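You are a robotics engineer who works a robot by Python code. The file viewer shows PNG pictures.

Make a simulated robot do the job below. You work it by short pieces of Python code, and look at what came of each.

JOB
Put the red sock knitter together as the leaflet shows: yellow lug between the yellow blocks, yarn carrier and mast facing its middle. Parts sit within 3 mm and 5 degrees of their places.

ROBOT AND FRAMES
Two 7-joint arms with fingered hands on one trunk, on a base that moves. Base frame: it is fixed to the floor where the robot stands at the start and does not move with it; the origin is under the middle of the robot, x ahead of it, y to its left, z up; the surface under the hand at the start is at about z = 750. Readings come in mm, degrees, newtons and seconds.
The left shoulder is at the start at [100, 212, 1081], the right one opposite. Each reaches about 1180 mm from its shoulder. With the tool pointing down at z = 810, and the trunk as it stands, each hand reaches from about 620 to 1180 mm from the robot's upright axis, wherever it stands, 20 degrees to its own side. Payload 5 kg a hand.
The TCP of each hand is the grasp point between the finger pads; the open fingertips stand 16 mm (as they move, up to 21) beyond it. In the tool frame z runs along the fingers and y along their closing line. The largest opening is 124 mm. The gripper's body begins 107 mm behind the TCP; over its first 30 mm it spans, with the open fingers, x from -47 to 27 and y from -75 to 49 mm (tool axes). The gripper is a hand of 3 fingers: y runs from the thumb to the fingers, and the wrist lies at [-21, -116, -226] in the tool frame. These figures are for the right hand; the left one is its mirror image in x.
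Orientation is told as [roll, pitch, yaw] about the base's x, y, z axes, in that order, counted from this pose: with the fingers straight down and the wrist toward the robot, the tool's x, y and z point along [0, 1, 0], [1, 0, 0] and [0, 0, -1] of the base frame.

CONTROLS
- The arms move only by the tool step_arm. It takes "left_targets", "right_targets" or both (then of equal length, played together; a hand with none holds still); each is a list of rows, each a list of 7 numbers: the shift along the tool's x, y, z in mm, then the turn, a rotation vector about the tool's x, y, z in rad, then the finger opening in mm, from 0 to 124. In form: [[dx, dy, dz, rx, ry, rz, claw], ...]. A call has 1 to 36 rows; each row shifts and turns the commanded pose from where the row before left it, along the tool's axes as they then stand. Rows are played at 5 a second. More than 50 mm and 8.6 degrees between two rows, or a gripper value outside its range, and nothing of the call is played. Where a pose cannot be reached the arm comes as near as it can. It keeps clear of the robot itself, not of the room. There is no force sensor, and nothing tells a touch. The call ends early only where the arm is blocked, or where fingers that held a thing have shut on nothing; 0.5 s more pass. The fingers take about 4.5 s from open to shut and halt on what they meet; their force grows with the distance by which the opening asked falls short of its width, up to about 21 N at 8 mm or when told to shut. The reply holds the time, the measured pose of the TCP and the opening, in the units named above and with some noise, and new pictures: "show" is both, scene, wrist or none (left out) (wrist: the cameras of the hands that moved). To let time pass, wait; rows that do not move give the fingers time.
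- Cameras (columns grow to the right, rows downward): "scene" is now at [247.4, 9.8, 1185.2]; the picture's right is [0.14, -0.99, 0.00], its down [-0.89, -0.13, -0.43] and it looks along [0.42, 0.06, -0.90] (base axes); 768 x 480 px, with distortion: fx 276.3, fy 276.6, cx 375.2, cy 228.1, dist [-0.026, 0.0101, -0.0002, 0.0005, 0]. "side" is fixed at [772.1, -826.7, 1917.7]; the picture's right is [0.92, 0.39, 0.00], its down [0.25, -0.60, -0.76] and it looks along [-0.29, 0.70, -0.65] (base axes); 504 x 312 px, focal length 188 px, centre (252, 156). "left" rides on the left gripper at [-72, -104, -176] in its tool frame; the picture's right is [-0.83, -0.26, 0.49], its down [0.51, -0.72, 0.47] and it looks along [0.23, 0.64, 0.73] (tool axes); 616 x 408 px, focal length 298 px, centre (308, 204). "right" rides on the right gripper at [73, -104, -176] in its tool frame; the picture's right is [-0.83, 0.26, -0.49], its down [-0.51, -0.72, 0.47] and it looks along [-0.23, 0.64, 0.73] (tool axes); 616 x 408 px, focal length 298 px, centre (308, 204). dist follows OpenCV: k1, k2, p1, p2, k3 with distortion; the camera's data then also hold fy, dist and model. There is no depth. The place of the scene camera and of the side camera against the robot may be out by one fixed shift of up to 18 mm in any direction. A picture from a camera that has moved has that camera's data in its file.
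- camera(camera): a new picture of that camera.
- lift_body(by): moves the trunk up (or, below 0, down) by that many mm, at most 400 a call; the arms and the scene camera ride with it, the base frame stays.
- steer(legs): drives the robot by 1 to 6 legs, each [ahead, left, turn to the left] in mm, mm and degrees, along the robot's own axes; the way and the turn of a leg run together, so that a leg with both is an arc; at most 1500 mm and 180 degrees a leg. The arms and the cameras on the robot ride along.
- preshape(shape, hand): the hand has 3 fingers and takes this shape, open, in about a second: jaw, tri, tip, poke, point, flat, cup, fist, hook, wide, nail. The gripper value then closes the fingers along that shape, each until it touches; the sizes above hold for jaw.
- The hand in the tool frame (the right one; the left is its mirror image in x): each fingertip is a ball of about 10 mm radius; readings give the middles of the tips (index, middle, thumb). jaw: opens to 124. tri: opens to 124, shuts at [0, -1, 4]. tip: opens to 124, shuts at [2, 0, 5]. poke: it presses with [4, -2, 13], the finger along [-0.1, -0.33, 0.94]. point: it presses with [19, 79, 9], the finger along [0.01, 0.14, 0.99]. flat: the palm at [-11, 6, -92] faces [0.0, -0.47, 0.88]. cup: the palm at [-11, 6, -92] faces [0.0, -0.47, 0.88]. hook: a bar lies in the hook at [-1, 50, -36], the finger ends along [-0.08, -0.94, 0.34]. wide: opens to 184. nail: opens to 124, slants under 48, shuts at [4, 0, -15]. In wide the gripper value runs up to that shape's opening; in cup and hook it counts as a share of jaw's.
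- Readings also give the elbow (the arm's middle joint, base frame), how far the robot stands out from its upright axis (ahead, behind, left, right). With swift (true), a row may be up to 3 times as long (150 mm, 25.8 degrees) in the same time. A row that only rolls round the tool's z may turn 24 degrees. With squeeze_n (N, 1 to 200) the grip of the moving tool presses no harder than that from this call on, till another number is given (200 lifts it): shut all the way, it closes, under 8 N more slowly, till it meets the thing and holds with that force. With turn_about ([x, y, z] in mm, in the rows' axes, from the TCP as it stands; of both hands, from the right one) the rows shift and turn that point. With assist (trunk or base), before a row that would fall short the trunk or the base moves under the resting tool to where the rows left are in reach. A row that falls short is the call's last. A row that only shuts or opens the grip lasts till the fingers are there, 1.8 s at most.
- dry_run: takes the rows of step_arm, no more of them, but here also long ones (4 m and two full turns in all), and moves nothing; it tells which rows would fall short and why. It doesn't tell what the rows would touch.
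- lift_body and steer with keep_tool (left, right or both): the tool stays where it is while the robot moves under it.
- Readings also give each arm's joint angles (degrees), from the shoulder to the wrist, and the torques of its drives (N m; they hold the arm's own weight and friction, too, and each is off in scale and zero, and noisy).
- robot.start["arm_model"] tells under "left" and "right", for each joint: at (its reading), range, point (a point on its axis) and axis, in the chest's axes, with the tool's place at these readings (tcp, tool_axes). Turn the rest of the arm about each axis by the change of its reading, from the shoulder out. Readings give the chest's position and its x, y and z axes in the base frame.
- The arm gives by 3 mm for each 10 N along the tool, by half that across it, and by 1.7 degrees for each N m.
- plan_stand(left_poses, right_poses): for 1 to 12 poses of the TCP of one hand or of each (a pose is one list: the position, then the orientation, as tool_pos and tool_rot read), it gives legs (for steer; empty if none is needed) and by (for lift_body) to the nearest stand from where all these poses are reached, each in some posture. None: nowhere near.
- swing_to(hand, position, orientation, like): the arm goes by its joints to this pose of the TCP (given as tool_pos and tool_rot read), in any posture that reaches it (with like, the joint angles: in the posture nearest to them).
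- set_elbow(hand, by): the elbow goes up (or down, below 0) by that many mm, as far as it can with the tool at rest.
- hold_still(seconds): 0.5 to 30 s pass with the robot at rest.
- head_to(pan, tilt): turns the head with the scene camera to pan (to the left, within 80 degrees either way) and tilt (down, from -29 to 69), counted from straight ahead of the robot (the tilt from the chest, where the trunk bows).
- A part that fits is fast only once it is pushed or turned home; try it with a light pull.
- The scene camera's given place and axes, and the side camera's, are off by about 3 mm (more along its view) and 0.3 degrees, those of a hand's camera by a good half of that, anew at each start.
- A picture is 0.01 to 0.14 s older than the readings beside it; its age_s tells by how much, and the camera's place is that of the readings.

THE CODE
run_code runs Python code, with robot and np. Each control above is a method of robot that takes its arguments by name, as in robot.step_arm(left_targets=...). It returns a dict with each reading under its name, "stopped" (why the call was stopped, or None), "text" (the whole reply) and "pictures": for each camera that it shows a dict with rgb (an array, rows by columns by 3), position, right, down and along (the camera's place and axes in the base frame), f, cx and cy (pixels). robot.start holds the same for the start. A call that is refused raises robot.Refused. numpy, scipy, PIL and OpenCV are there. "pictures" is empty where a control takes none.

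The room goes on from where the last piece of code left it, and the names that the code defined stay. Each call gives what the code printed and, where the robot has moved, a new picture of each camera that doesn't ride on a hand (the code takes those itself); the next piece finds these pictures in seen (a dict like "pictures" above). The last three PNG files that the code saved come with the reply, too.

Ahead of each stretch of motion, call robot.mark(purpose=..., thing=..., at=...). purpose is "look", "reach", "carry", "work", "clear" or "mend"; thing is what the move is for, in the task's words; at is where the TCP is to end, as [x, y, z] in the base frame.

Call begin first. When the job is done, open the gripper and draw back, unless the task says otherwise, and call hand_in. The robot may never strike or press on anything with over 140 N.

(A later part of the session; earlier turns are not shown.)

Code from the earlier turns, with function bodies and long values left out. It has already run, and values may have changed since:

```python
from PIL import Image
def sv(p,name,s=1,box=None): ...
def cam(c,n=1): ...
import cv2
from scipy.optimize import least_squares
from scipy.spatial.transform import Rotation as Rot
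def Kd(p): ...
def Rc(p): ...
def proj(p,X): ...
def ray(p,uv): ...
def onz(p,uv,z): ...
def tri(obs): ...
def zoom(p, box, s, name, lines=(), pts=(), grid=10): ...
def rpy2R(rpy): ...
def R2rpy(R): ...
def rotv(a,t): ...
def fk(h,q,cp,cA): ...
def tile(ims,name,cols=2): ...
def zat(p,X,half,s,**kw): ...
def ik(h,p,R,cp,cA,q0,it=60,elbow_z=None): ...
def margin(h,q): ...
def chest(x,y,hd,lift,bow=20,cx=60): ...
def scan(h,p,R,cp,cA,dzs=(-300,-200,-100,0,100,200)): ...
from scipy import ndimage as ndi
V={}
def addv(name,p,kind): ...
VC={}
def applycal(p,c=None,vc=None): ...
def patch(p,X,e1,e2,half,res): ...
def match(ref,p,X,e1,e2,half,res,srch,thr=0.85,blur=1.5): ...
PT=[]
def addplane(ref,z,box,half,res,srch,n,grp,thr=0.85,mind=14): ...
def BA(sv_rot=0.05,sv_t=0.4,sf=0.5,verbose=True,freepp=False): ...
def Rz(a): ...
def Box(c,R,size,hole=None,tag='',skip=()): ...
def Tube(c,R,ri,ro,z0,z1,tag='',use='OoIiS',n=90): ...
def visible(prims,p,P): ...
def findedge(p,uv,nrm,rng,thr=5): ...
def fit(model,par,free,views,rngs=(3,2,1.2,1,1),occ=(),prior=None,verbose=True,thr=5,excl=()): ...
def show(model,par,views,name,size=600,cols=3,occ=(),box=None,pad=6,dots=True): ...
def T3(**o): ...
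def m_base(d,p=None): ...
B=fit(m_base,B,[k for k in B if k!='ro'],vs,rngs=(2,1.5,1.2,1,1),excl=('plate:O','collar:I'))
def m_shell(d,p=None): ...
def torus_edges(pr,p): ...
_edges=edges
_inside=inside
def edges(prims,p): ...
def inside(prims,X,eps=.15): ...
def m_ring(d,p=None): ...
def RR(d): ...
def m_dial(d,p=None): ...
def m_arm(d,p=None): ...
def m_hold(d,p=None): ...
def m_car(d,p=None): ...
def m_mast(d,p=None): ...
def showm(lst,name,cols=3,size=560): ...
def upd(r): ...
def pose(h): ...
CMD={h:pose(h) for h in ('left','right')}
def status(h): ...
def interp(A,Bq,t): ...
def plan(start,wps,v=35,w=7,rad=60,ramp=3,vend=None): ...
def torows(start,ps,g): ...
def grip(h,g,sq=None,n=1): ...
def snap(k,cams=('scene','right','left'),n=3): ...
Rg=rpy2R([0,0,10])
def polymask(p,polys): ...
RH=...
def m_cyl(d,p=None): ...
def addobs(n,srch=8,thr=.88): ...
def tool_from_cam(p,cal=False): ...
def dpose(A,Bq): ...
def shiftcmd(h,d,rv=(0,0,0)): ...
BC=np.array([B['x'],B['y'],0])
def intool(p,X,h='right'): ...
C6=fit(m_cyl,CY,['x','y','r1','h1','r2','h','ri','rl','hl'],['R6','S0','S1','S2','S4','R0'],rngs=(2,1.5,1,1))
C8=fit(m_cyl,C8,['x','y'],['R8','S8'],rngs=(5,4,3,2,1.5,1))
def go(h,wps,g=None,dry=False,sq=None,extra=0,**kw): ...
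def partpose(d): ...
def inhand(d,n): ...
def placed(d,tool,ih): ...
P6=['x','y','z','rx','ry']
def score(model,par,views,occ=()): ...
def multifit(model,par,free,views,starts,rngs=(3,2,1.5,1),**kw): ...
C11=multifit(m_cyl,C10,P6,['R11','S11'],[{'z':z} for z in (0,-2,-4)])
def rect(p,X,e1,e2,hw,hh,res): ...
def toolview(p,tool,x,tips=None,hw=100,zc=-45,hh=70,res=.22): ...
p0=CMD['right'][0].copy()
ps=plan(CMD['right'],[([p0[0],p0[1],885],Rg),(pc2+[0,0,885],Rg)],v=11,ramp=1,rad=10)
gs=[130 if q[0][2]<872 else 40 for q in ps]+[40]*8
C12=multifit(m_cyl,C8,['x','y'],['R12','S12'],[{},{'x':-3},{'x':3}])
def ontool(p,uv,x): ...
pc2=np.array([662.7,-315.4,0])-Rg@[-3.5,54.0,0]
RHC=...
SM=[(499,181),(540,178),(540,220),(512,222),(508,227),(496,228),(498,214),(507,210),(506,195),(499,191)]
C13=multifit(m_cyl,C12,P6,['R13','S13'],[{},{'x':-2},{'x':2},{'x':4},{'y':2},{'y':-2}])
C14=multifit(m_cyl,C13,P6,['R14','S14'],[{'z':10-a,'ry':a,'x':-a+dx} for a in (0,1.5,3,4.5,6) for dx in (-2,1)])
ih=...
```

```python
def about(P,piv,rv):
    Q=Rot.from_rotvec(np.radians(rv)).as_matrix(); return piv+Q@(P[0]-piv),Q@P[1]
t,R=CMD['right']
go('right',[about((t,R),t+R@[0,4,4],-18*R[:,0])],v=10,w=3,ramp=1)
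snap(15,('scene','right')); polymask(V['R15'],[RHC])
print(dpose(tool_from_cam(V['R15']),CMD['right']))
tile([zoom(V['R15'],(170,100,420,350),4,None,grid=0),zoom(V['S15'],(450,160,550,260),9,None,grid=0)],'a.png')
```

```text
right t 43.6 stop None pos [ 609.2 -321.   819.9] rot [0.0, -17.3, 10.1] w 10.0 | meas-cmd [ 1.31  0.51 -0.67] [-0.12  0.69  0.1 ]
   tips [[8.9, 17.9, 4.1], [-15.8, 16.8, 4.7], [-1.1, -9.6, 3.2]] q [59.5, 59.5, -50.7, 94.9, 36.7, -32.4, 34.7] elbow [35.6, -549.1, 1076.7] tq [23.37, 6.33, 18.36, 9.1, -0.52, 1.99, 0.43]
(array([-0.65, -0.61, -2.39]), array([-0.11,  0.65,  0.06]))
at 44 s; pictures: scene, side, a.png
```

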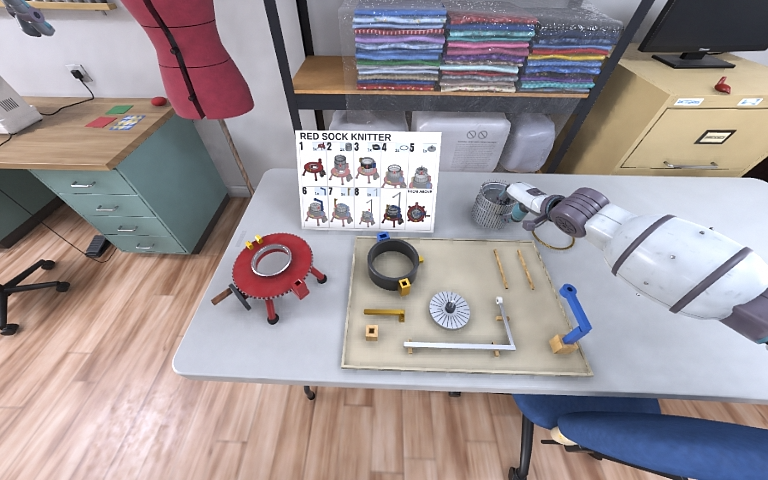

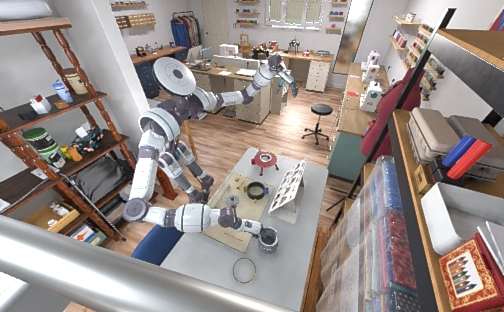

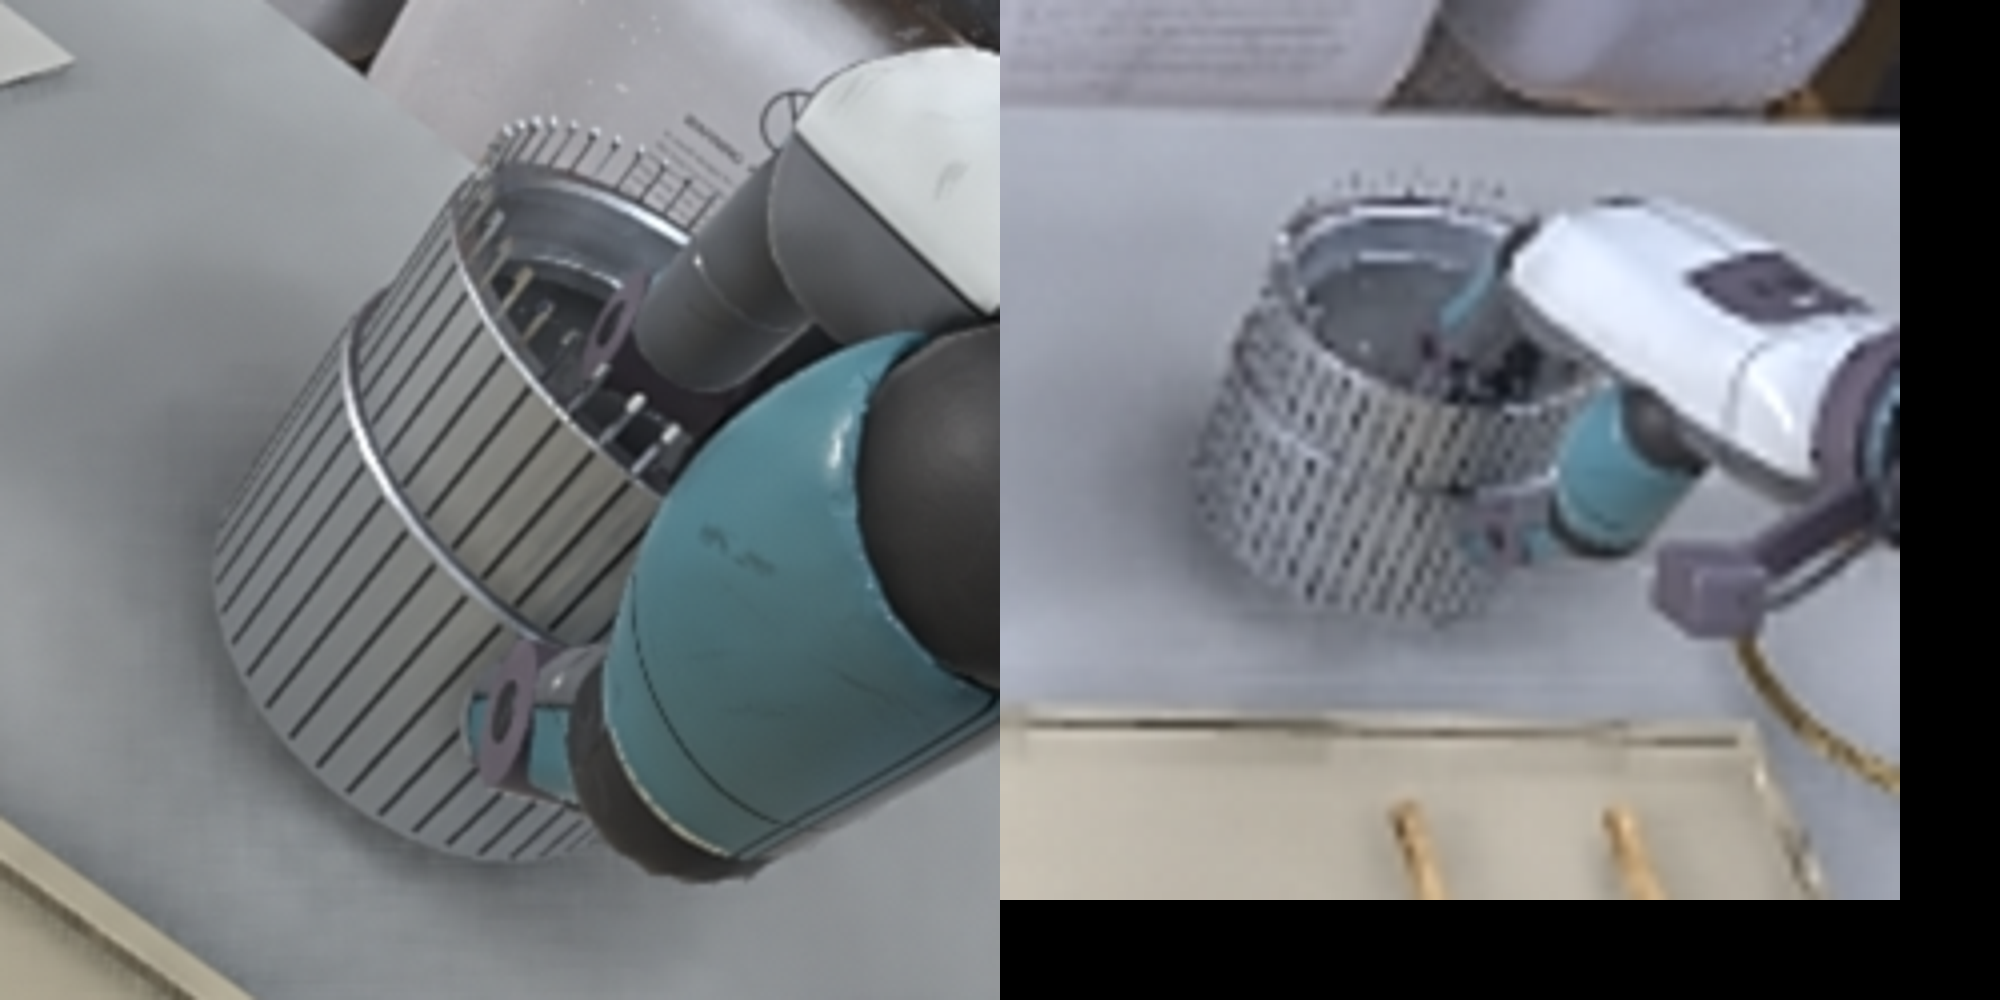

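```python
def unwrap(d,p,r,zs):
    R,c=RR(d); cc=R.T@(p['position']-c); a0=np.degrees(np.arctan2(cc[1],cc[0])); A=a0+np.arange(-50,50,.2)
    out=[]
    for z in zs:
        uv=proj(p,np.c_[r*np.cos(np.radians(A)),r*np.sin(np.radians(A)),0*A+z]@R.T+c)
        g=ndi.map_coordinates(p['g'],[uv[:,1],uv[:,0]],order=1); g=ndi.gaussian_filter1d(g,15)-g
        if p.get('mask') is not None: g*=ndi.map_coordinates(ndi.binary_dilation(p['mask'],iterations=5)*1.,[uv[:,1],uv[:,0]],order=0)<.5
        out.append(g)
    return A,np.mean(out,0)
for d,n in ((C6,'R6'),(C11,'R11'),(C12,'R12')):
    A,g=unwrap(d,V[n],59,np.arange(10,55,3)); Ns=np.arange(30,60); s=[abs((g*np.exp(1j*N*np.radians(A))).sum()) for N in Ns]; print(n,Ns[np.argmax(s)])
NG=int(Ns[np.argmax(s)])
def phase(d,n):
    A,g=unwrap(d,V[n],59,np.arange(10,55,3)); return np.degrees(np.angle((g*np.exp(1j*NG*np.radians(A))).sum()))/NG
def edges(prims,p):
    o=[torus_edges(q,p) for q in prims if q['t']=='torus']+[(q['P'],q['T'],np.array([q['tag']]*len(q['P']))) for q in prims if q['t']=='pts']
    rest=[q for q in prims if q['t'] in('box','tube') and q['tag']!='occ']
    if rest: o.append(_edges(rest,p))
    return [np.concatenate([k[i] for k in o]) for i in range(3)]
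def inside(prims,X,eps=.15):
    m=_inside([q for q in prims if q['t'] in('box','tube')],X,eps)
    for q in prims:
        if q['t']=='torus':
            L=(X-q['c'])@q['R']; m|=np.hypot(np.hypot(L[...,0],L[...,1])-q['r'],L[...,2])<q['w']-.3
    return m
def findridge(p,uv,nrm,rng):
    if 'rs' not in p: p['rs']=ndi.spline_filter(cv2.GaussianBlur(p['g'],(0,0),0.6),3)
    s=np.arange(-rng-1.6,rng+1.61,.1); Q=uv[:,None]+nrm[:,None]*s[None,:,None]
    pr=ndi.map_coordinates(p['rs'],[Q[...,1],Q[...,0]],order=3,prefilter=False,mode='nearest')
    g=(pr[:,30:]+pr[:,:-30])/2-pr[:,15:-15]; s=s[15:-15]; j=g.argmax(1); b=g.max(1)
    return s[j],(j>0)&(j<len(s)-1)&(b>8),b
def fit(model,par,free,views,rngs=(3,2,1.2,1,1),occ=(),prior=None,verbose=True,thr=5,excl=()):
    par=dict(par); prior=prior or {}
    def mk(x):
        d=dict(par); d.update(zip(free,x)); return d
    for rng in rngs:
        cor=[c for c in (corr(model,par,n,rng,occ,thr,excl) for n in views) if c is not None]
        def res(x,raw=False):
            d=mk(x); out=[((proj(p,edges(model(d,p),p)[0][ii])-tu)*nr).sum(1)*(1 if raw else w/.2) for p,ii,tu,nr,w,g in cor]
            if raw: return out
            r=np.concatenate(out); c=max(1,rng*1.2)*(1 if rng<3.5 else 3); r=np.sign(r)*c*np.sqrt(np.log1p((r/c)**2))
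            return np.r_[r,[(d[k]-prior[k][0])/prior[k][1] if k in prior else (d[k]-par[k])/5 for k in free]]
        s=least_squares(res,[par[k] for k in free],max_nfev=12); par=mk(s.x)
    sd=np.sqrt(np.diag(np.linalg.inv(s.jac.T@s.jac)))
    fit.last=(cor,res(s.x,True))
    if verbose:
        print(', '.join('%s=%.2f(%.2f)'%(k,par[k],e) for k,e in zip(free,sd)))
        print('  ',' '.join('%s:%d/%.2f'%(c[0]['name'],len(r),np.median(np.abs(r))) for c,r in zip(*fit.last) if len(r)))
    return par
def corr(model,par,n,rng,occ=(),thr=5,excl=()):
    p=V[n]; prims=model(par,p); P,T,G=edges(prims,p); vis=visible(list(prims)+list(occ),p,P)
    for e in excl: vis&=np.array([e not in n+'/'+g for g in G])
    ii=np.where(vis)[0]
    if len(ii)==0: return None
    uv=proj(p,P[ii]); t=proj(p,P[ii]+.1*T[ii])-uv; t/=np.linalg.norm(t,axis=1)[:,None]+1e-12; nr=np.c_[-t[:,1],t[:,0]]
    off,ok,gm=findedge(p,uv,nr,rng,thr); k=G[ii]=='ridge'
    if k.any(): off[k],ok[k],gm[k]=findridge(p,uv[k],nr[k],min(rng,2))
    if not ok.any(): return None
    return (p,ii[ok],(uv+nr*off[:,None])[ok],nr[ok],np.minimum(1,gm[ok]/15)**.5,G[ii][ok])
def m_cylg(d,p=None):
    pr=m_cyl(d)
    if p is not None and p['kind']!='scene' and np.linalg.norm(p['position']-[d['x'],d['y'],d['z']])<420:
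        R,c=RR(d); a=np.radians(d.get('s_'+p['name'],d['s'])+np.arange(NG)*360/NG)
        P=np.concatenate([np.c_[(r+.2)*np.cos(a),(r+.2)*np.sin(a),0*a+z] for r,zs in ((d['r1'],(6,14,24,36,46,55)),(d['r2'],(68,76,84,92))) for z in zs])
        pr.append(dict(t='pts',P=P@R.T+c,T=np.tile(R[:,2],(len(P),1)),tag='ridge'))
    return pr
def clickfit(model,par,free,clicks):
    # clicks: (view, tag, (u,v)) -> distance to the nearest point of that curve
    def res(x):
        d=dict(par); d.update(zip(free,x)); out=[]; cache={}
        for n,tag,uv in clicks:
            p=V[n]
            if n not in cache: cache[n]=edges(model(d,p),p)
            P,T,G=cache[n]; k=np.array([g.startswith(tag) for g in G]); q=proj(p,P[k]); j=np.linalg.norm(q-uv,axis=1).argmin()
            t=proj(p,P[k][j]+.1*T[k][j])[0]-q[j]; t/=np.linalg.norm(t); out.append(np.cross(np.r_[t,0],np.r_[q[j]-uv,0])[2])
        return np.r_[out,(x-[par[k] for k in free])/30]
    s=least_squares(res,[par[k] for k in free]); d=dict(par); d.update(zip(free,s.x)); print('click',s.x,np.abs(s.fun).max()); return d
zc_=lambda x,y:(170+x/4-.5,100+y/4-.5)
cl=[('R15','low:o',zc_(*q)) for q in ((222,640),(300,768),(410,842),(520,862))]+[('R15','low:O',zc_(*q)) for q in ((343,400),(400,525),(500,625))]+[('R15','up:O',zc_(*q)) for q in ((462,270),(530,385),(650,495),(560,165),(680,222))]+[('R15','low:S',zc_(280,420))]
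C15=dict(C12,z=760,s=0); C15=clickfit(m_cyl,C15,P6,cl); C15['s']=phase(C15,'R15')
polymask(V['S15'],[[(504,181),(560,181),(560,240),(498,226),(498,212),(510,210),(512,203),(496,204),(496,194)]])
C15=fit(m_cylg,C15,P6+['s'],['R15','S15'],rngs=(2,1.5,1,1))
ih=inhand(C15,'R15'); print(ih[0],np.degrees(ih[1][:,2]))
showm([(m_cylg,C15,['R15','S15'],dict(pad=10))],'a.png',2,800)
```

```text
R6 47
R11 47
R12 47
click [ 660.51 -311.57  759.27    0.52    0.17] 1.5148313507475333
x=662.00(0.09), y=-312.68(0.05), z=758.37(0.08), rx=0.29(0.03), ry=1.08(0.04), s=1.21(0.05)
   R15:260/0.16 S15:174/0.47
[-0.28 35.21 73.65] [ -0.46  18.05 -54.38]
at 44 s; pictures: a.png
```

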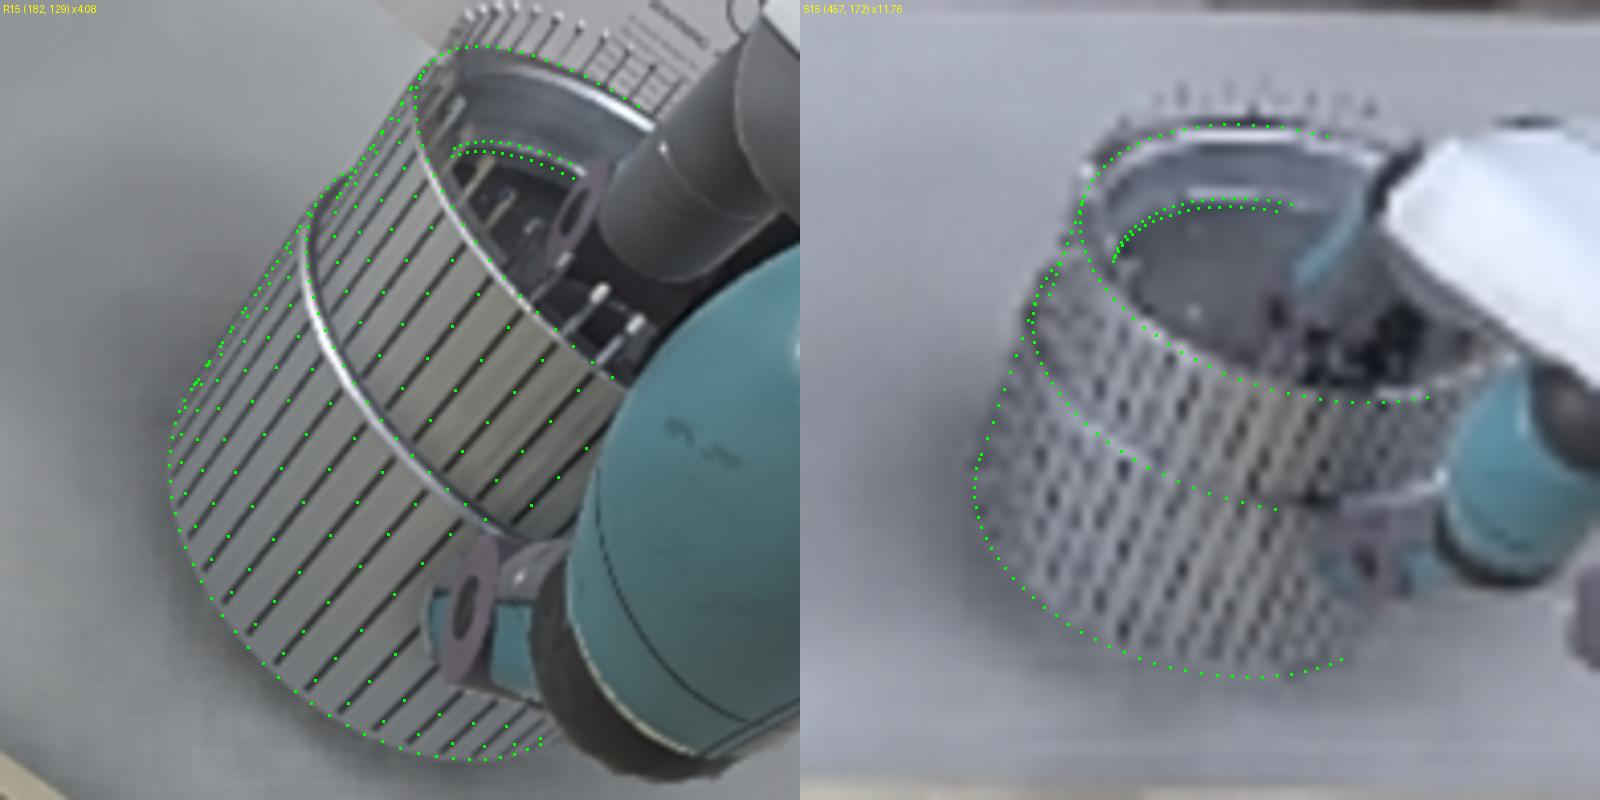

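```python
def m_multi(model):
    def m(d,p=None):
        k=p['name'][1:]; e=dict(d)
        for q in ('x','y','z','rx','ry','a','s'):
            if q+'_'+k in d: e[q]=d[q+'_'+k]
        return model(e,p)
    return m
for NG in (47,48):
    D=dict(C6); D['s']=phase(C6,'R6'); fr=['x','y','s','r1','h1','r2','h','ri','rl','hl']
    for k,c in (('8',C8),('12',C12),('11',C11),('15',C15)):
        for q in P6: D[q+'_'+k]=c[q]; fr.append(q+'_'+k)
        D['s_'+k]=phase(c,'R'+k); fr.append('s_'+k)
    D=fit(m_multi(m_cylg),D,fr,['R6','S0','S1','S2','S3','S4','R0','R8','S8','R12','S12','R11','S11','R15','S15'],rngs=(1.5,1,1),excl=('ledge:i',))
    print(NG,[np.std(r[c[5]=='ridge']).round(3) for c,r in zip(*fit.last) if (c[5]=='ridge').any()])
```

```text
x=664.16(0.03), y=-321.48(0.03), s=-0.99(0.03), r1=58.84(0.02), h1=62.14(0.05), r2=55.92(0.02), h=97.66(0.04), ri=50.00(0.05), rl=43.31(0.03), hl=80.18(0.05), x_8=662.30(0.07), y_8=-313.33(0.05), z_8=751.83(0.11), rx_8=0.04(0.03), ry_8=0.28(0.04), s_8=-3.08(0.05), x_12=662.35(0.09), y_12=-315.36(0.05), z_12=751.75(0.11), rx_12=-0.15(0.03), ry_12=0.01(0.04), s_12=-2.30(0.05), x_11=658.68(0.06), y_11=-314.76(0.04), z_11=754.70(0.10), rx_11=0.49(0.03), ry_11=3.30(0.03), s_11=-1.78(0.04), x_15=661.61(0.09), y_15=-312.61(0.05), z_15=758.66(0.08), rx_15=0.23(0.03), ry_15=0.96(0.04), s_15=1.23(0.05)
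   R6:364/0.20 S0:261/0.20 S1:261/0.24 S2:259/0.22 S3:67/0.39 S4:261/0.24 R0:112/0.41 R8:349/0.13 S8:260/0.45 R12:317/0.11 S12:253/0.35 R11:277/0.14 S11:248/0.42 R15:256/0.11 S15:150/0.50
47 [np.float64(0.265), np.float64(0.23), np.float64(0.237), np.float64(0.262), np.float64(0.232)]
x=664.49(0.03), y=-321.86(0.03), s=2.04(0.03), r1=59.32(0.02), h1=62.15(0.05), r2=56.37(0.02), h=97.25(0.04), ri=49.89(0.05), rl=43.43(0.03), hl=79.66(0.06), x_8=662.27(0.07), y_8=-313.47(0.05), z_8=752.13(0.12), rx_8=0.12(0.03), ry_8=0.42(0.04), s_8=0.05(0.05), x_12=661.92(0.08), y_12=-315.32(0.05), z_12=752.61(0.11), rx_12=-0.05(0.03), ry_12=0.26(0.04), s_12=1.04(0.05), x_11=658.39(0.06), y_11=-314.68(0.04), z_11=755.56(0.10), rx_11=0.57(0.03), ry_11=3.59(0.03), s_11=1.46(0.04), x_15=661.34(0.09), y_15=-312.76(0.04), z_15=759.26(0.09), rx_15=0.18(0.03), ry_15=1.11(0.05), s_15=-2.94(0.05)
   R6:365/0.21 S0:261/0.25 S1:263/0.26 S2:259/0.23 S3:67/0.33 S4:262/0.22 R0:113/0.35 R8:346/0.19 S8:257/0.45 R12:310/0.10 S12:253/0.36 R11:271/0.12 S11:243/0.38 R15:258/0.11 S15:151/0.50
48 [np.float64(0.272), np.float64(0.258), np.float64(0.234), np.float64(0.222), np.float64(0.141)]
at 44 s; pictures: none, as the robot has not moved
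```

```python
CY={k:D[k] for k in ('r1','h1','r2','h','ri','rl','hl')}; CY.update({q:D[q+'_15'] for q in P6+['s']})
ih=inhand(CY,'R15')
def tool_for(ih,c,Rpart):
    R=Rpart@ih[1].T; return np.array(c,float)-R@ih[0],R
def ih_cmd(d,h):
    t,R=CMD[h]; c,Rp_=partpose(d); return R.T@(c-t),R.T@Rp_
ic=ih_cmd(CY,'right')
w=[tool_for(ic,[661,-313,850],Rz(0)),tool_for(ic,[520,-100,900],Rz(20)),tool_for(ic,BC+[0,0,900],Rz(75)),tool_for(ic,BC+[0,0,864],Rz(75))]
fin=tool_for(ic,BC+[0,0,840],Rz(75))[0]
robot.mark(purpose="carry",thing="needle cylinder",at=[round(float(v)) for v in fin])
assert go('right',w,dry=True,v=29,rad=[50,120,35],ramp=4)
go('right',w,v=29,rad=[50,120,35],ramp=4)
snap(16); polymask(V['R16'],[RHC]); print(dpose(tool_from_cam(V['R16']),CMD['right']))
tile([zoom(V['R16'],(120,100,420,408),3,None,grid=0),zat(V['S16'],BC+[0,0,900],56,8,grid=0),zoom(V['L16'],(496,240,616,360),7,None,grid=0),Image.fromarray(V['R16']['rgb'])],'a.png',2)
```

```text
30 rows: every row is in reach
right fingertips at the last pose, as now bent (base frame): [[404.0, 290.0, 926.0], [429.0, 288.0, 925.0], [412.0, 263.0, 918.0]]
right t 50.8 stop None pos [410.4 272.  924.3] rot [-0.5, -19.2, 85.1] w 10.6 | meas-cmd [-2.13 -0.08  0.01] [ 0.13 -0.11 -0.06]
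   tips [[8.9, 17.9, 4.1], [-15.8, 16.4, 3.9], [0.3, -11.0, 3.0]] q [81.1, 24.6, -72.0, 103.3, 77.2, -44.7, -19.0] elbow [246.3, -319.6, 1047.9] tq [28.53, -12.84, 17.24, 10.81, 1.28, 2.15, 0.44]
(array([-1.99, -0.39, -0.04]), array([ 0.22, -0.27, -0.02]))
at 51 s; pictures: scene, side, a.png
```

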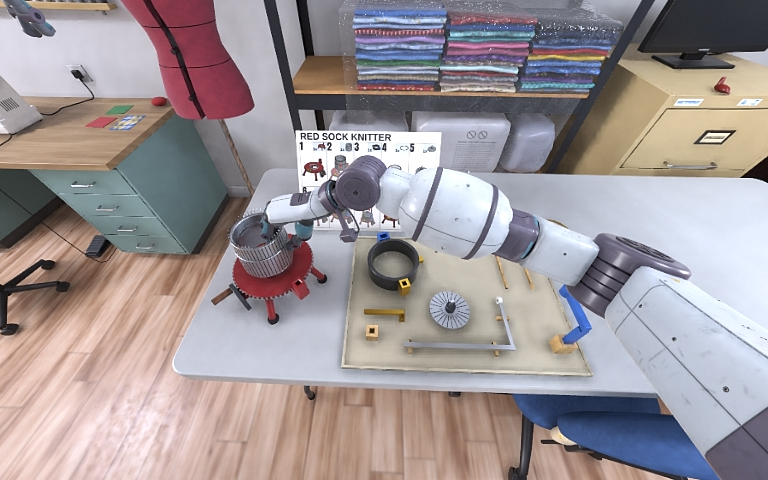

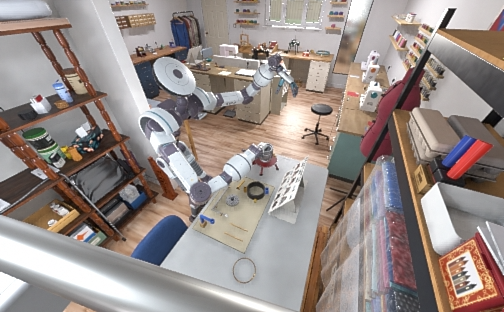

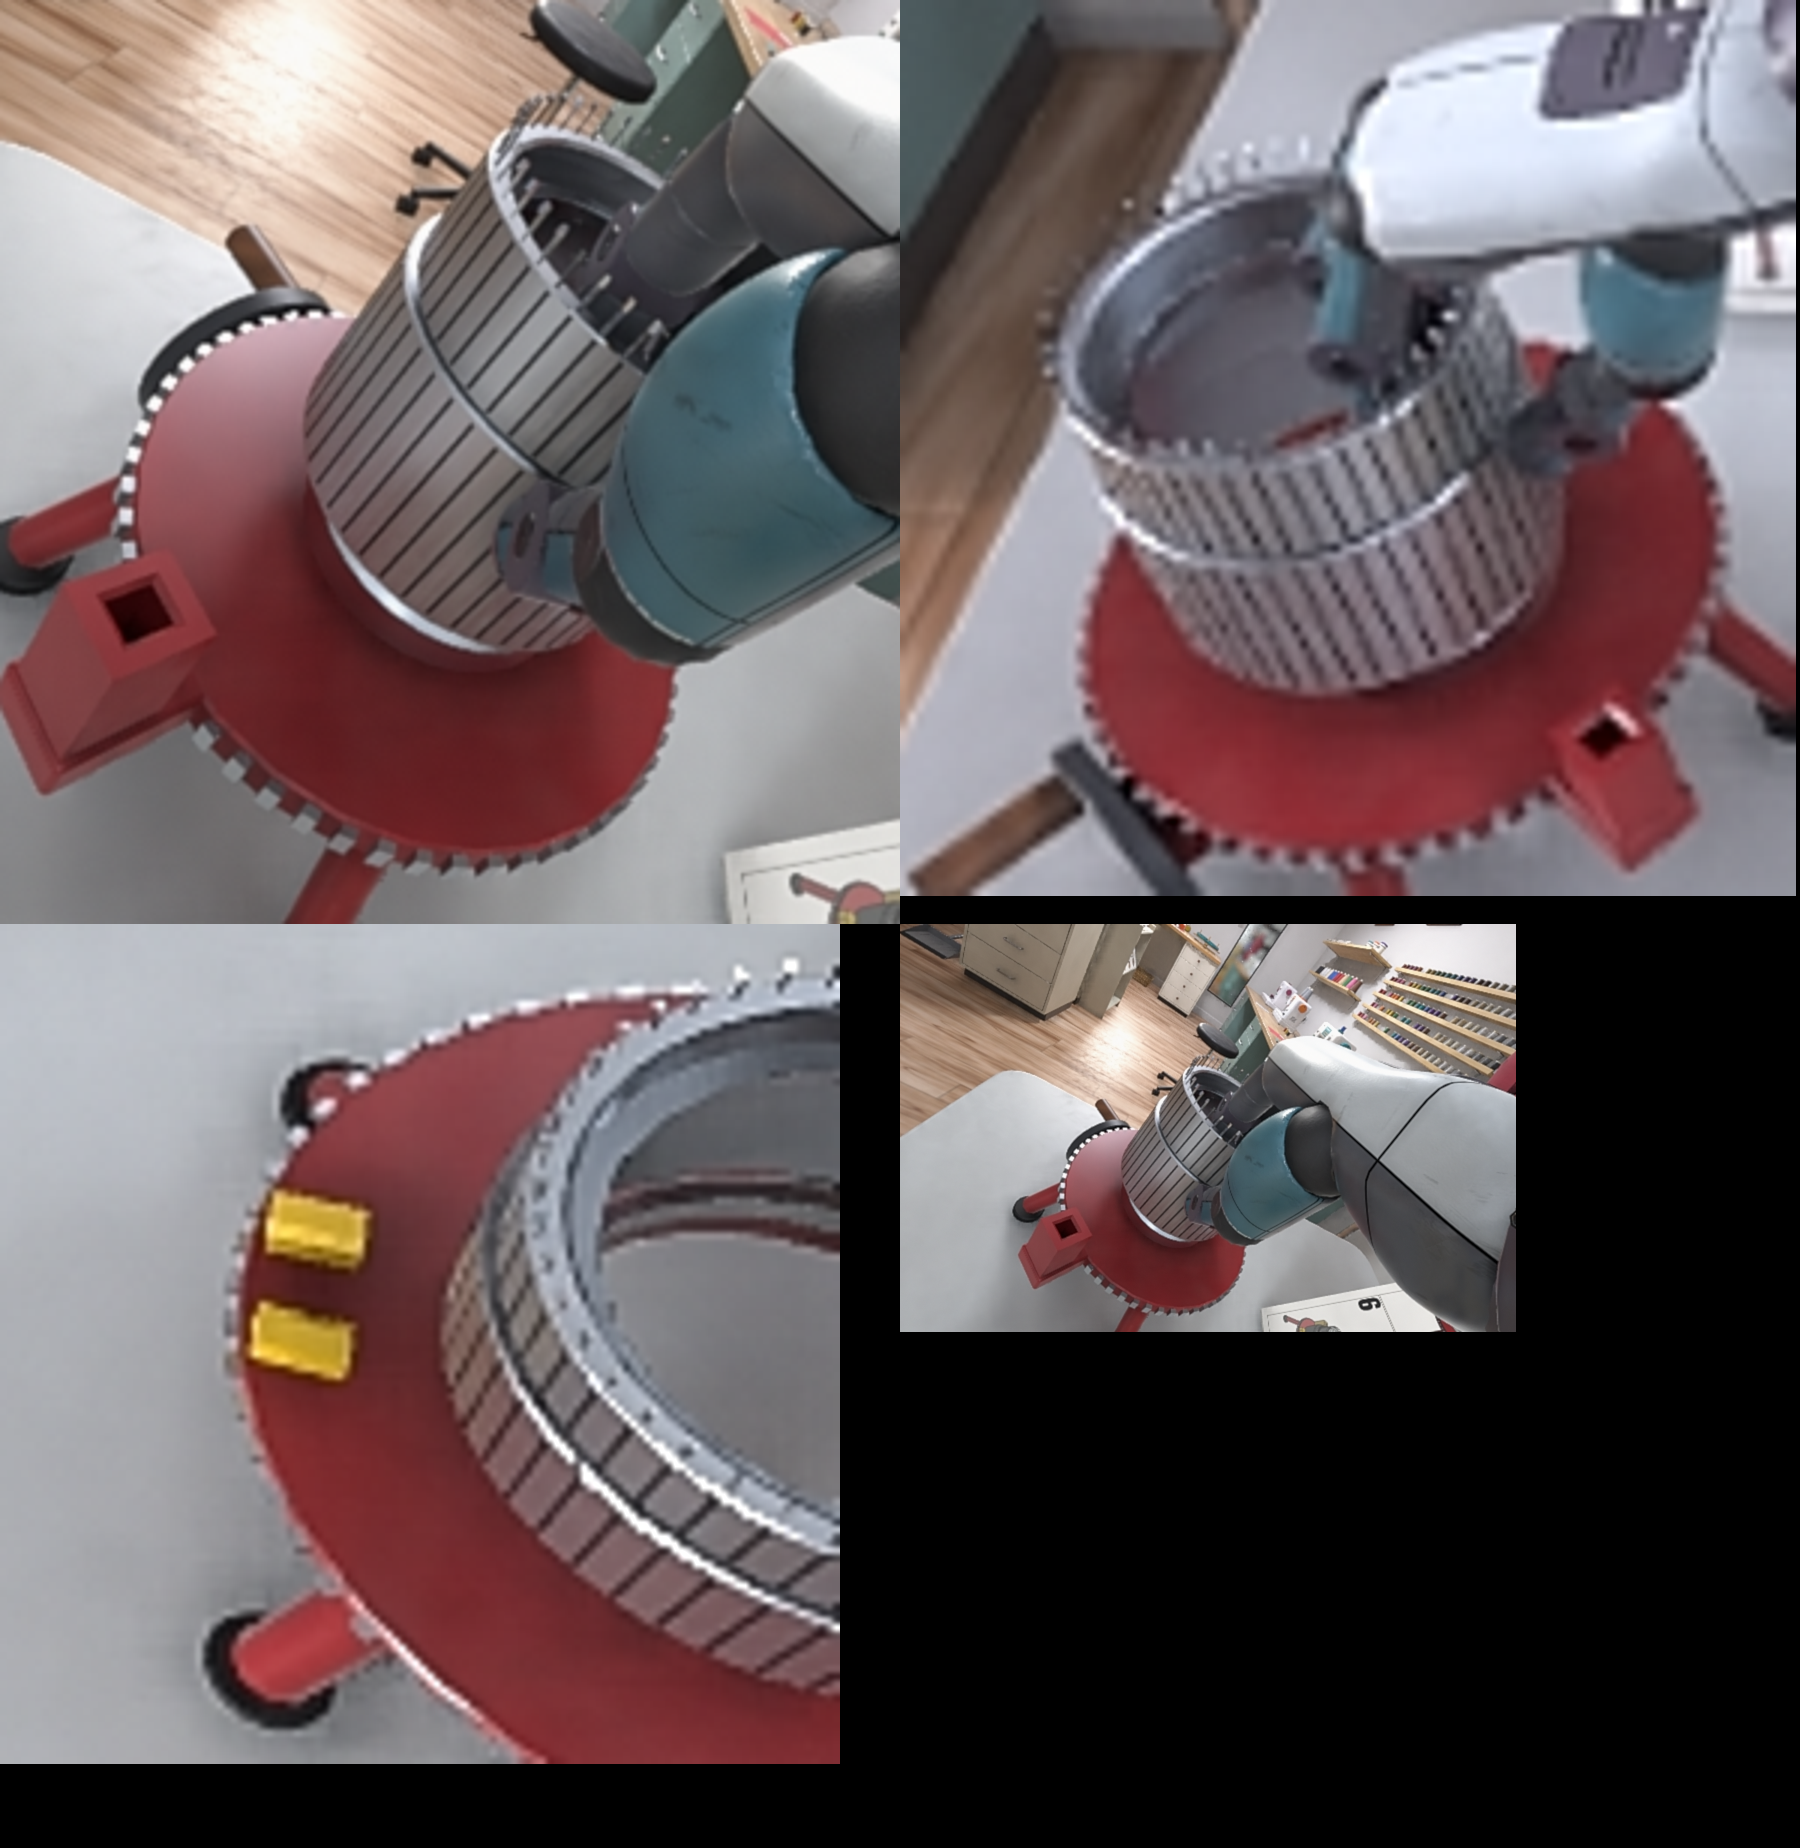

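```python
def fit(model,par,free,views,rngs=(3,2,1.2,1,1),occ=(),prior=None,verbose=True,thr=5,excl=(),cams=()):
    par=dict(par); prior=prior or {}; nf=len(free)
    po={n:(np.array([t['X'] for t in PT if n in t['obs']]),np.array([t['obs'][n] for t in PT if n in t['obs']])) for n in cams}
    sg={n:np.array([.03]*3+[.3]*3) if V[n]['kind']=='scene' else np.array([.07]*3+[.5]*3) for n in cams}
    def mk(x):
        d=dict(par); d.update(zip(free,x[:nf]))
        for k,n in enumerate(cams): VC[n]=np.array(x[nf+6*k:nf+6*k+6]); applycal(V[n])
        return d
    for rng in rngs:
        cor=[c for c in (corr(model,par,n,rng,occ,thr,excl) for n in views) if c is not None]
        def res(x,raw=False):
            d=mk(x); out=[((proj(p,edges(model(d,p),p)[0][ii])-tu)*nr).sum(1)*(1 if raw else w/.3) for p,ii,tu,nr,w,g in cor]
            if raw: return out
            out+=[(proj(V[n],po[n][0])-po[n][1]).ravel()/.2 for n in cams if len(po[n][0])]
            r=np.concatenate(out); c=max(.8,rng*.8)*(1 if rng<3.5 else 3); r=np.sign(r)*c*np.sqrt(np.log1p((r/c)**2))
            return np.concatenate([r,[(d[k]-prior[k][0])/prior[k][1] if k in prior else (d[k]-par[k])/5 for k in free]]+[VC[n]/sg[n] for n in cams])
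        x0=np.concatenate([[par[k] for k in free]]+[VC.get(n,np.zeros(6)) for n in cams])
        s=least_squares(res,x0,max_nfev=12); par=mk(s.x)
    sd=np.sqrt(np.diag(np.linalg.inv(s.jac.T@s.jac)))
    fit.last=(cor,res(s.x,True))
    if verbose:
        if nf: print(', '.join('%s=%.2f(%.2f)'%(k,par[k],e) for k,e in zip(free,sd)))
        print('  ',' '.join('%s:%d/%.2f'%(c[0]['name'],len(r),np.median(np.abs(r))) for c,r in zip(*fit.last) if len(r)),' '.join('%s%s'%(n,VC[n]) for n in cams))
    return par
def m_base(d,p=None):
    R=Rz(d['a']); c=np.array([d['x'],d['y'],d['z']])
    near=p is not None and p['kind']!='scene' and np.linalg.norm(p['position']-c)<420
    pr=[Tube(c,R,d['ri'],d['ro'],-d['t'],0,'plate','OIi' if near else 'Ii'),Tube(c,R,d['ri'],d['rc'],0,d['hc'],'collar','O')]
    for s in (-1,1): pr.append(Box(c+R@[d['br'],s*d['by'],d['bh']/2],R,[d['bl'],d['bw'],d['bh']],tag='blk'))
    pr.append(Box(c+R@[-d['sr'],0,d['sh']/2],R,[d['sw'],d['sw'],d['sh']],hole=(d['so2'],d['so2']),tag='sock',skip=('z-',))|{'ns':(7,7,9)})
    pr.append(Box(c+R@[-d['sr'],0,(d['sh']-d['sd'])/2],R,[d['sw']-1,d['sw']-1,d['sh']-d['sd']],hole=(d['so'],d['so']),tag='sockin',skip=('x','y','z')))
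    return pr
B.update(so2=14,sd=2,sh=35.5,ro=97)
for n in ('S16','L16','R16'): print(n,addobs(n))
polymask(V['S16'],[[(265,195),(330,185),(330,215),(314,240),(305,242),(298,252),(288,252),(288,240),(278,238),(272,245),(262,238)]])
C16=placed(CY,tool_from_cam(V['R16']),ih)
fit(m_base,B,[],['R16','S16','L16'],cams=['R16','S16','L16'],occ=m_cyl(C16),rngs=(3,2,1.5),excl=('S16/sock:h',))
B=fit(m_base,B,['sr','sh','sw','so','so2','sd','ro'],['S0','S3','S4','R16'],cams=['R16'],rngs=(1.5,1,1),excl=('S0/sock:h','S3/sock:h','S4/sock:h','R16/blk','R16/plate:I','R16/plate:i'),occ=m_cyl(C16))
C16=multifit(m_cylg,C16,P6+['s'],['R16','S16','L16'],[{},{'rx':-1,'z':-1},{'rx':1,'z':1},{'z':-2}],excl=('ledge:i',))
print('off',C16['x']-B['x'],C16['y']-B['y'],'axis',np.degrees(partpose(C16)[1][:,2]))
i2=inhand(C16,'R16'); print(ih[0],np.degrees(ih[1][:,2]),i2[0],np.degrees(i2[1][:,2]))
both=lambda *a:(lambda d,p=None:[q for m,e in a for q in m(e,p)])
showm([(both((m_cylg,C16),(m_base,B)),None,['R16','S16','L16'],dict(pad=4))],'a.png',2,900)
```

```text
S16 39
L16 53
R16 0
   R16:88/0.45 S16:75/0.25 L16:118/0.16 R16[ 0.04 -0.04 -0.07  0.71  1.44 -1.51] S16[ 0.01 -0.02 -0.03  0.34  0.19 -0.11] L16[-0.07  0.03 -0.05  0.13  0.12 -0.42]
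sr=117.52(0.13), sh=34.22(0.20), sw=23.02(0.08), so=10.88(0.14), so2=15.17(0.33), sd=1.74(0.19), ro=97.67(0.15)
   S0:92/0.09 S3:89/0.22 S4:87/0.16 R16:75/0.30 R16[-0.    0.03  0.01  0.75  0.3  -0.86]
x=415.08(0.06), y=329.52(0.10), z=863.52(0.07), rx=-0.36(0.06), ry=1.32(0.04), s=-2.28(0.06)
   R16:254/0.20 S16:191/0.34 L16:137/0.43 
off -3.3226514986222355 2.465325855124263 axis [ 0.99 -0.51 57.29]
[-0.23 34.84 72.61] [ -0.37  18.09 -54.37] [ 1.77 34.65 75.49] [ -1.64  18.52 -54.2 ]
at 51 s; pictures: a.png
```

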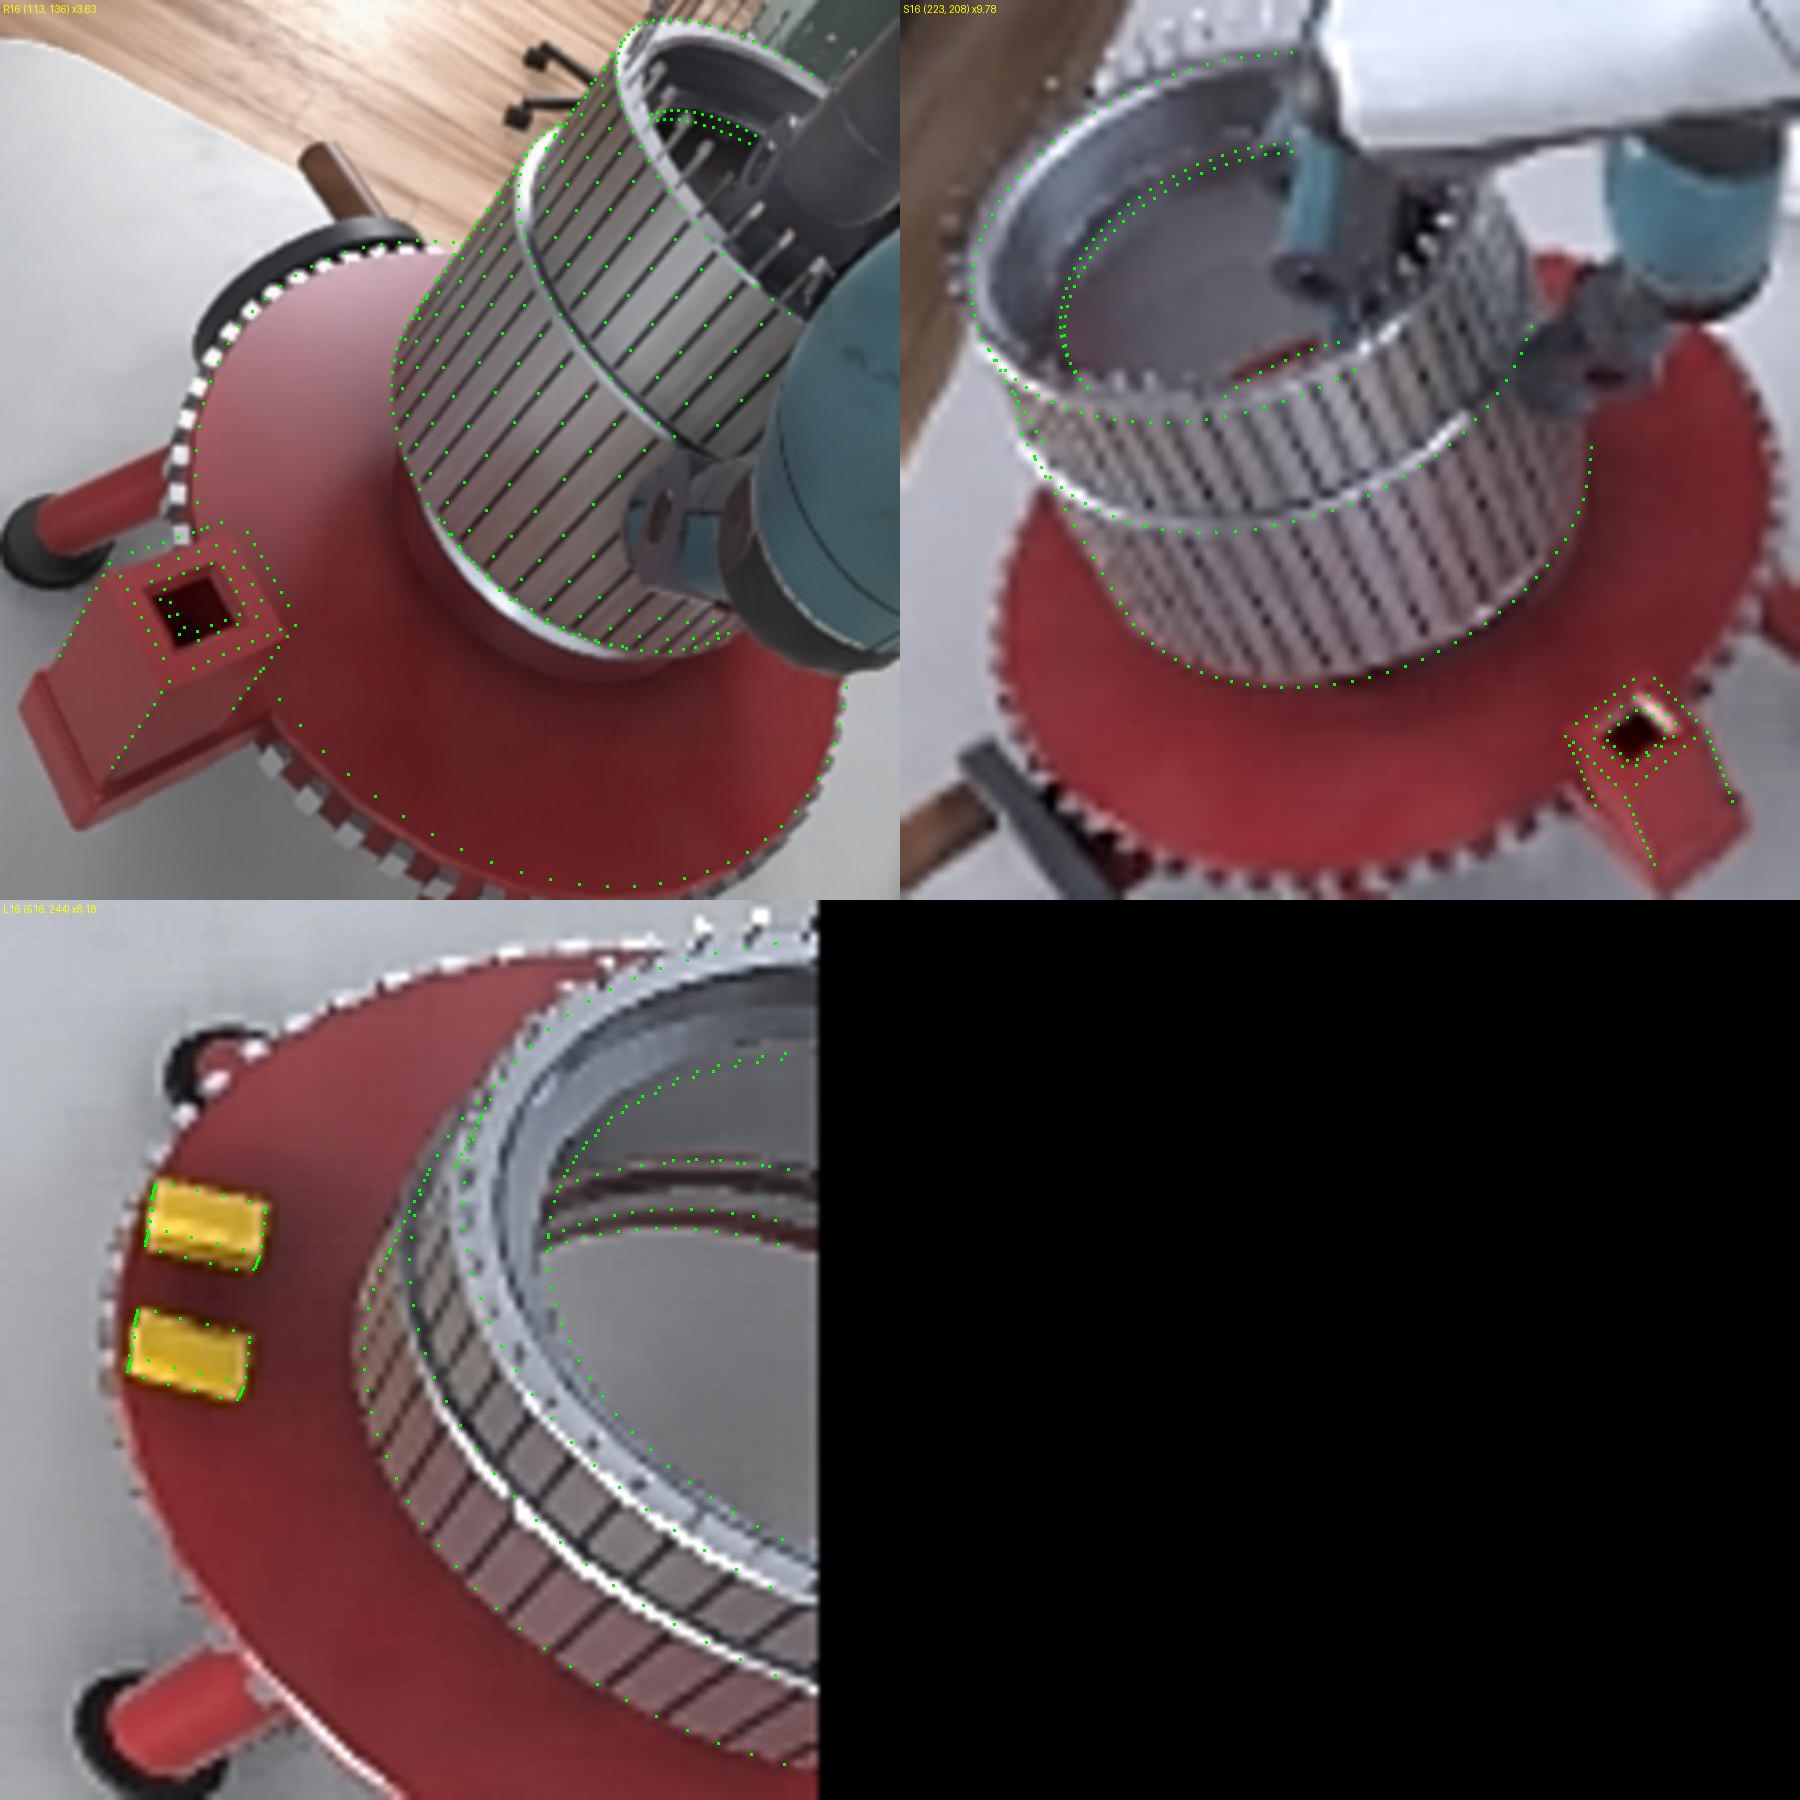

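```python
import inspect
SG={}
def fit(model,par,free,views,rngs=(3,2,1.2,1,1),occ=(),prior=None,verbose=True,thr=5,excl=(),cams=()):
    par=dict(par); prior=prior or {}; nf=len(free)
    po={n:(np.array([t['X'] for t in PT if n in t['obs']]),np.array([t['obs'][n] for t in PT if n in t['obs']])) for n in cams}
    sg={n:SG.get(n,np.array([.03]*3+[.3]*3) if V[n]['kind']=='scene' else np.array([.07]*3+[.7]*3)) for n in cams}
    def mk(x):
        d=dict(par); d.update(zip(free,x[:nf]))
        for k,n in enumerate(cams): VC[n]=np.array(x[nf+6*k:nf+6*k+6]); applycal(V[n])
        return d
    for rng in rngs:
        cor=[c for c in (corr(model,par,n,rng,occ,thr,excl) for n in views) if c is not None]
        def res(x,raw=False):
            d=mk(x); out=[((proj(p,edges(model(d,p),p)[0][ii])-tu)*nr).sum(1)*(1 if raw else w/.3) for p,ii,tu,nr,w,g in cor]
            if raw: return out
            out+=[(proj(V[n],po[n][0])-po[n][1]).ravel()/.2 for n in cams if len(po[n][0])]
            r=np.concatenate(out); c=max(.8,rng*.8)*(1 if rng<3.5 else 3); r=np.sign(r)*c*np.sqrt(np.log1p((r/c)**2))
            return np.concatenate([r,[(d[k]-prior[k][0])/prior[k][1] if k in prior else (d[k]-par[k])/5 for k in free]]+[VC[n]/sg[n] for n in cams])
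        x0=np.concatenate([[par[k] for k in free]]+[VC.get(n,np.zeros(6)) for n in cams])
        s=least_squares(res,x0,max_nfev=12); par=mk(s.x)
    sd=np.sqrt(np.diag(np.linalg.inv(s.jac.T@s.jac)))
    fit.last=(cor,res(s.x,True))
    if verbose:
        if nf: print(', '.join('%s=%.2f(%.2f)'%(k,par[k],e) for k,e in zip(free,sd)))
        print('  ',' '.join('%s:%d/%.2f'%(c[0]['name'],len(r),np.median(np.abs(r))) for c,r in zip(*fit.last) if len(r)),' '.join('%s%s'%(n,VC[n]) for n in cams))
    return par
B.update(sr=117.8,sh=35,sw=23,so=10.8,so2=14,sd=1.6,ro=98)
def basept(x,y,z): return np.array([B['x'],B['y'],B['z']])+Rz(B['a'])@[x,y,z]
Xs=[basept(-B['sr']+a*11.5,b*11.5,B['sh']) for a,b in ((-1,1),(1,1),(1,-1),(-1,-1))]+[basept(-B['sr']+a*5.4,b*5.4,B['sh']-1.6) for a,b in ((-1,1),(1,1),(1,-1),(-1,-1))]
uv=np.array([(106,578),(243,538),(291,636),(163,690),(150,597),(213,577),(236,622),(172,648)])/3.63+[112.5,135.5]
SG['R16']=np.array([.1]*3+[3]*3)
def f_(x):
    VC['R16']=x.copy(); applycal(V['R16']); return np.r_[(proj(V['R16'],Xs)-uv).ravel()/.5,x/SG['R16']]
s=least_squares(f_,np.zeros(6)); print(s.x,f_(s.x)[:16]*.5)
EXB=('S0/sock:h','S3/sock:h','S4/sock:h','S16/sock:h','R16/blk','R16/plate:I','R16/plate:i','R16/collar')
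B=fit(m_base,B,['sr','sh','sw','so','so2','sd','ro'],['S0','S3','S4','R16','L4'],cams=['R16'],rngs=(2,1.5,1,1),excl=EXB,occ=m_cyl(C16),thr=3)
showm([(both((m_base,B)),None,['R16'],dict(pad=4,occ=m_cyl(C16)))],'a.png',1,1100)
```

```text
[-0.05  0.05  0.03  0.43  0.2   4.56] [-0.3  -0.66 -3.36 -1.59 -0.55  0.11  0.26  0.73  0.82  0.07 -0.33 -0.48  0.86  0.97  2.33  0.64]
sr=117.44(0.14), sh=34.16(0.19), sw=22.87(0.07), so=10.60(0.10), so2=13.58(0.17), sd=1.71(0.13), ro=96.61(0.12)
   S0:89/0.08 S3:82/0.22 S4:86/0.20 R16:128/0.11 L4:85/0.35 R16[-0.08  0.03 -0.02  1.24  2.43  0.58]
at 51 s; pictures: a.png
```

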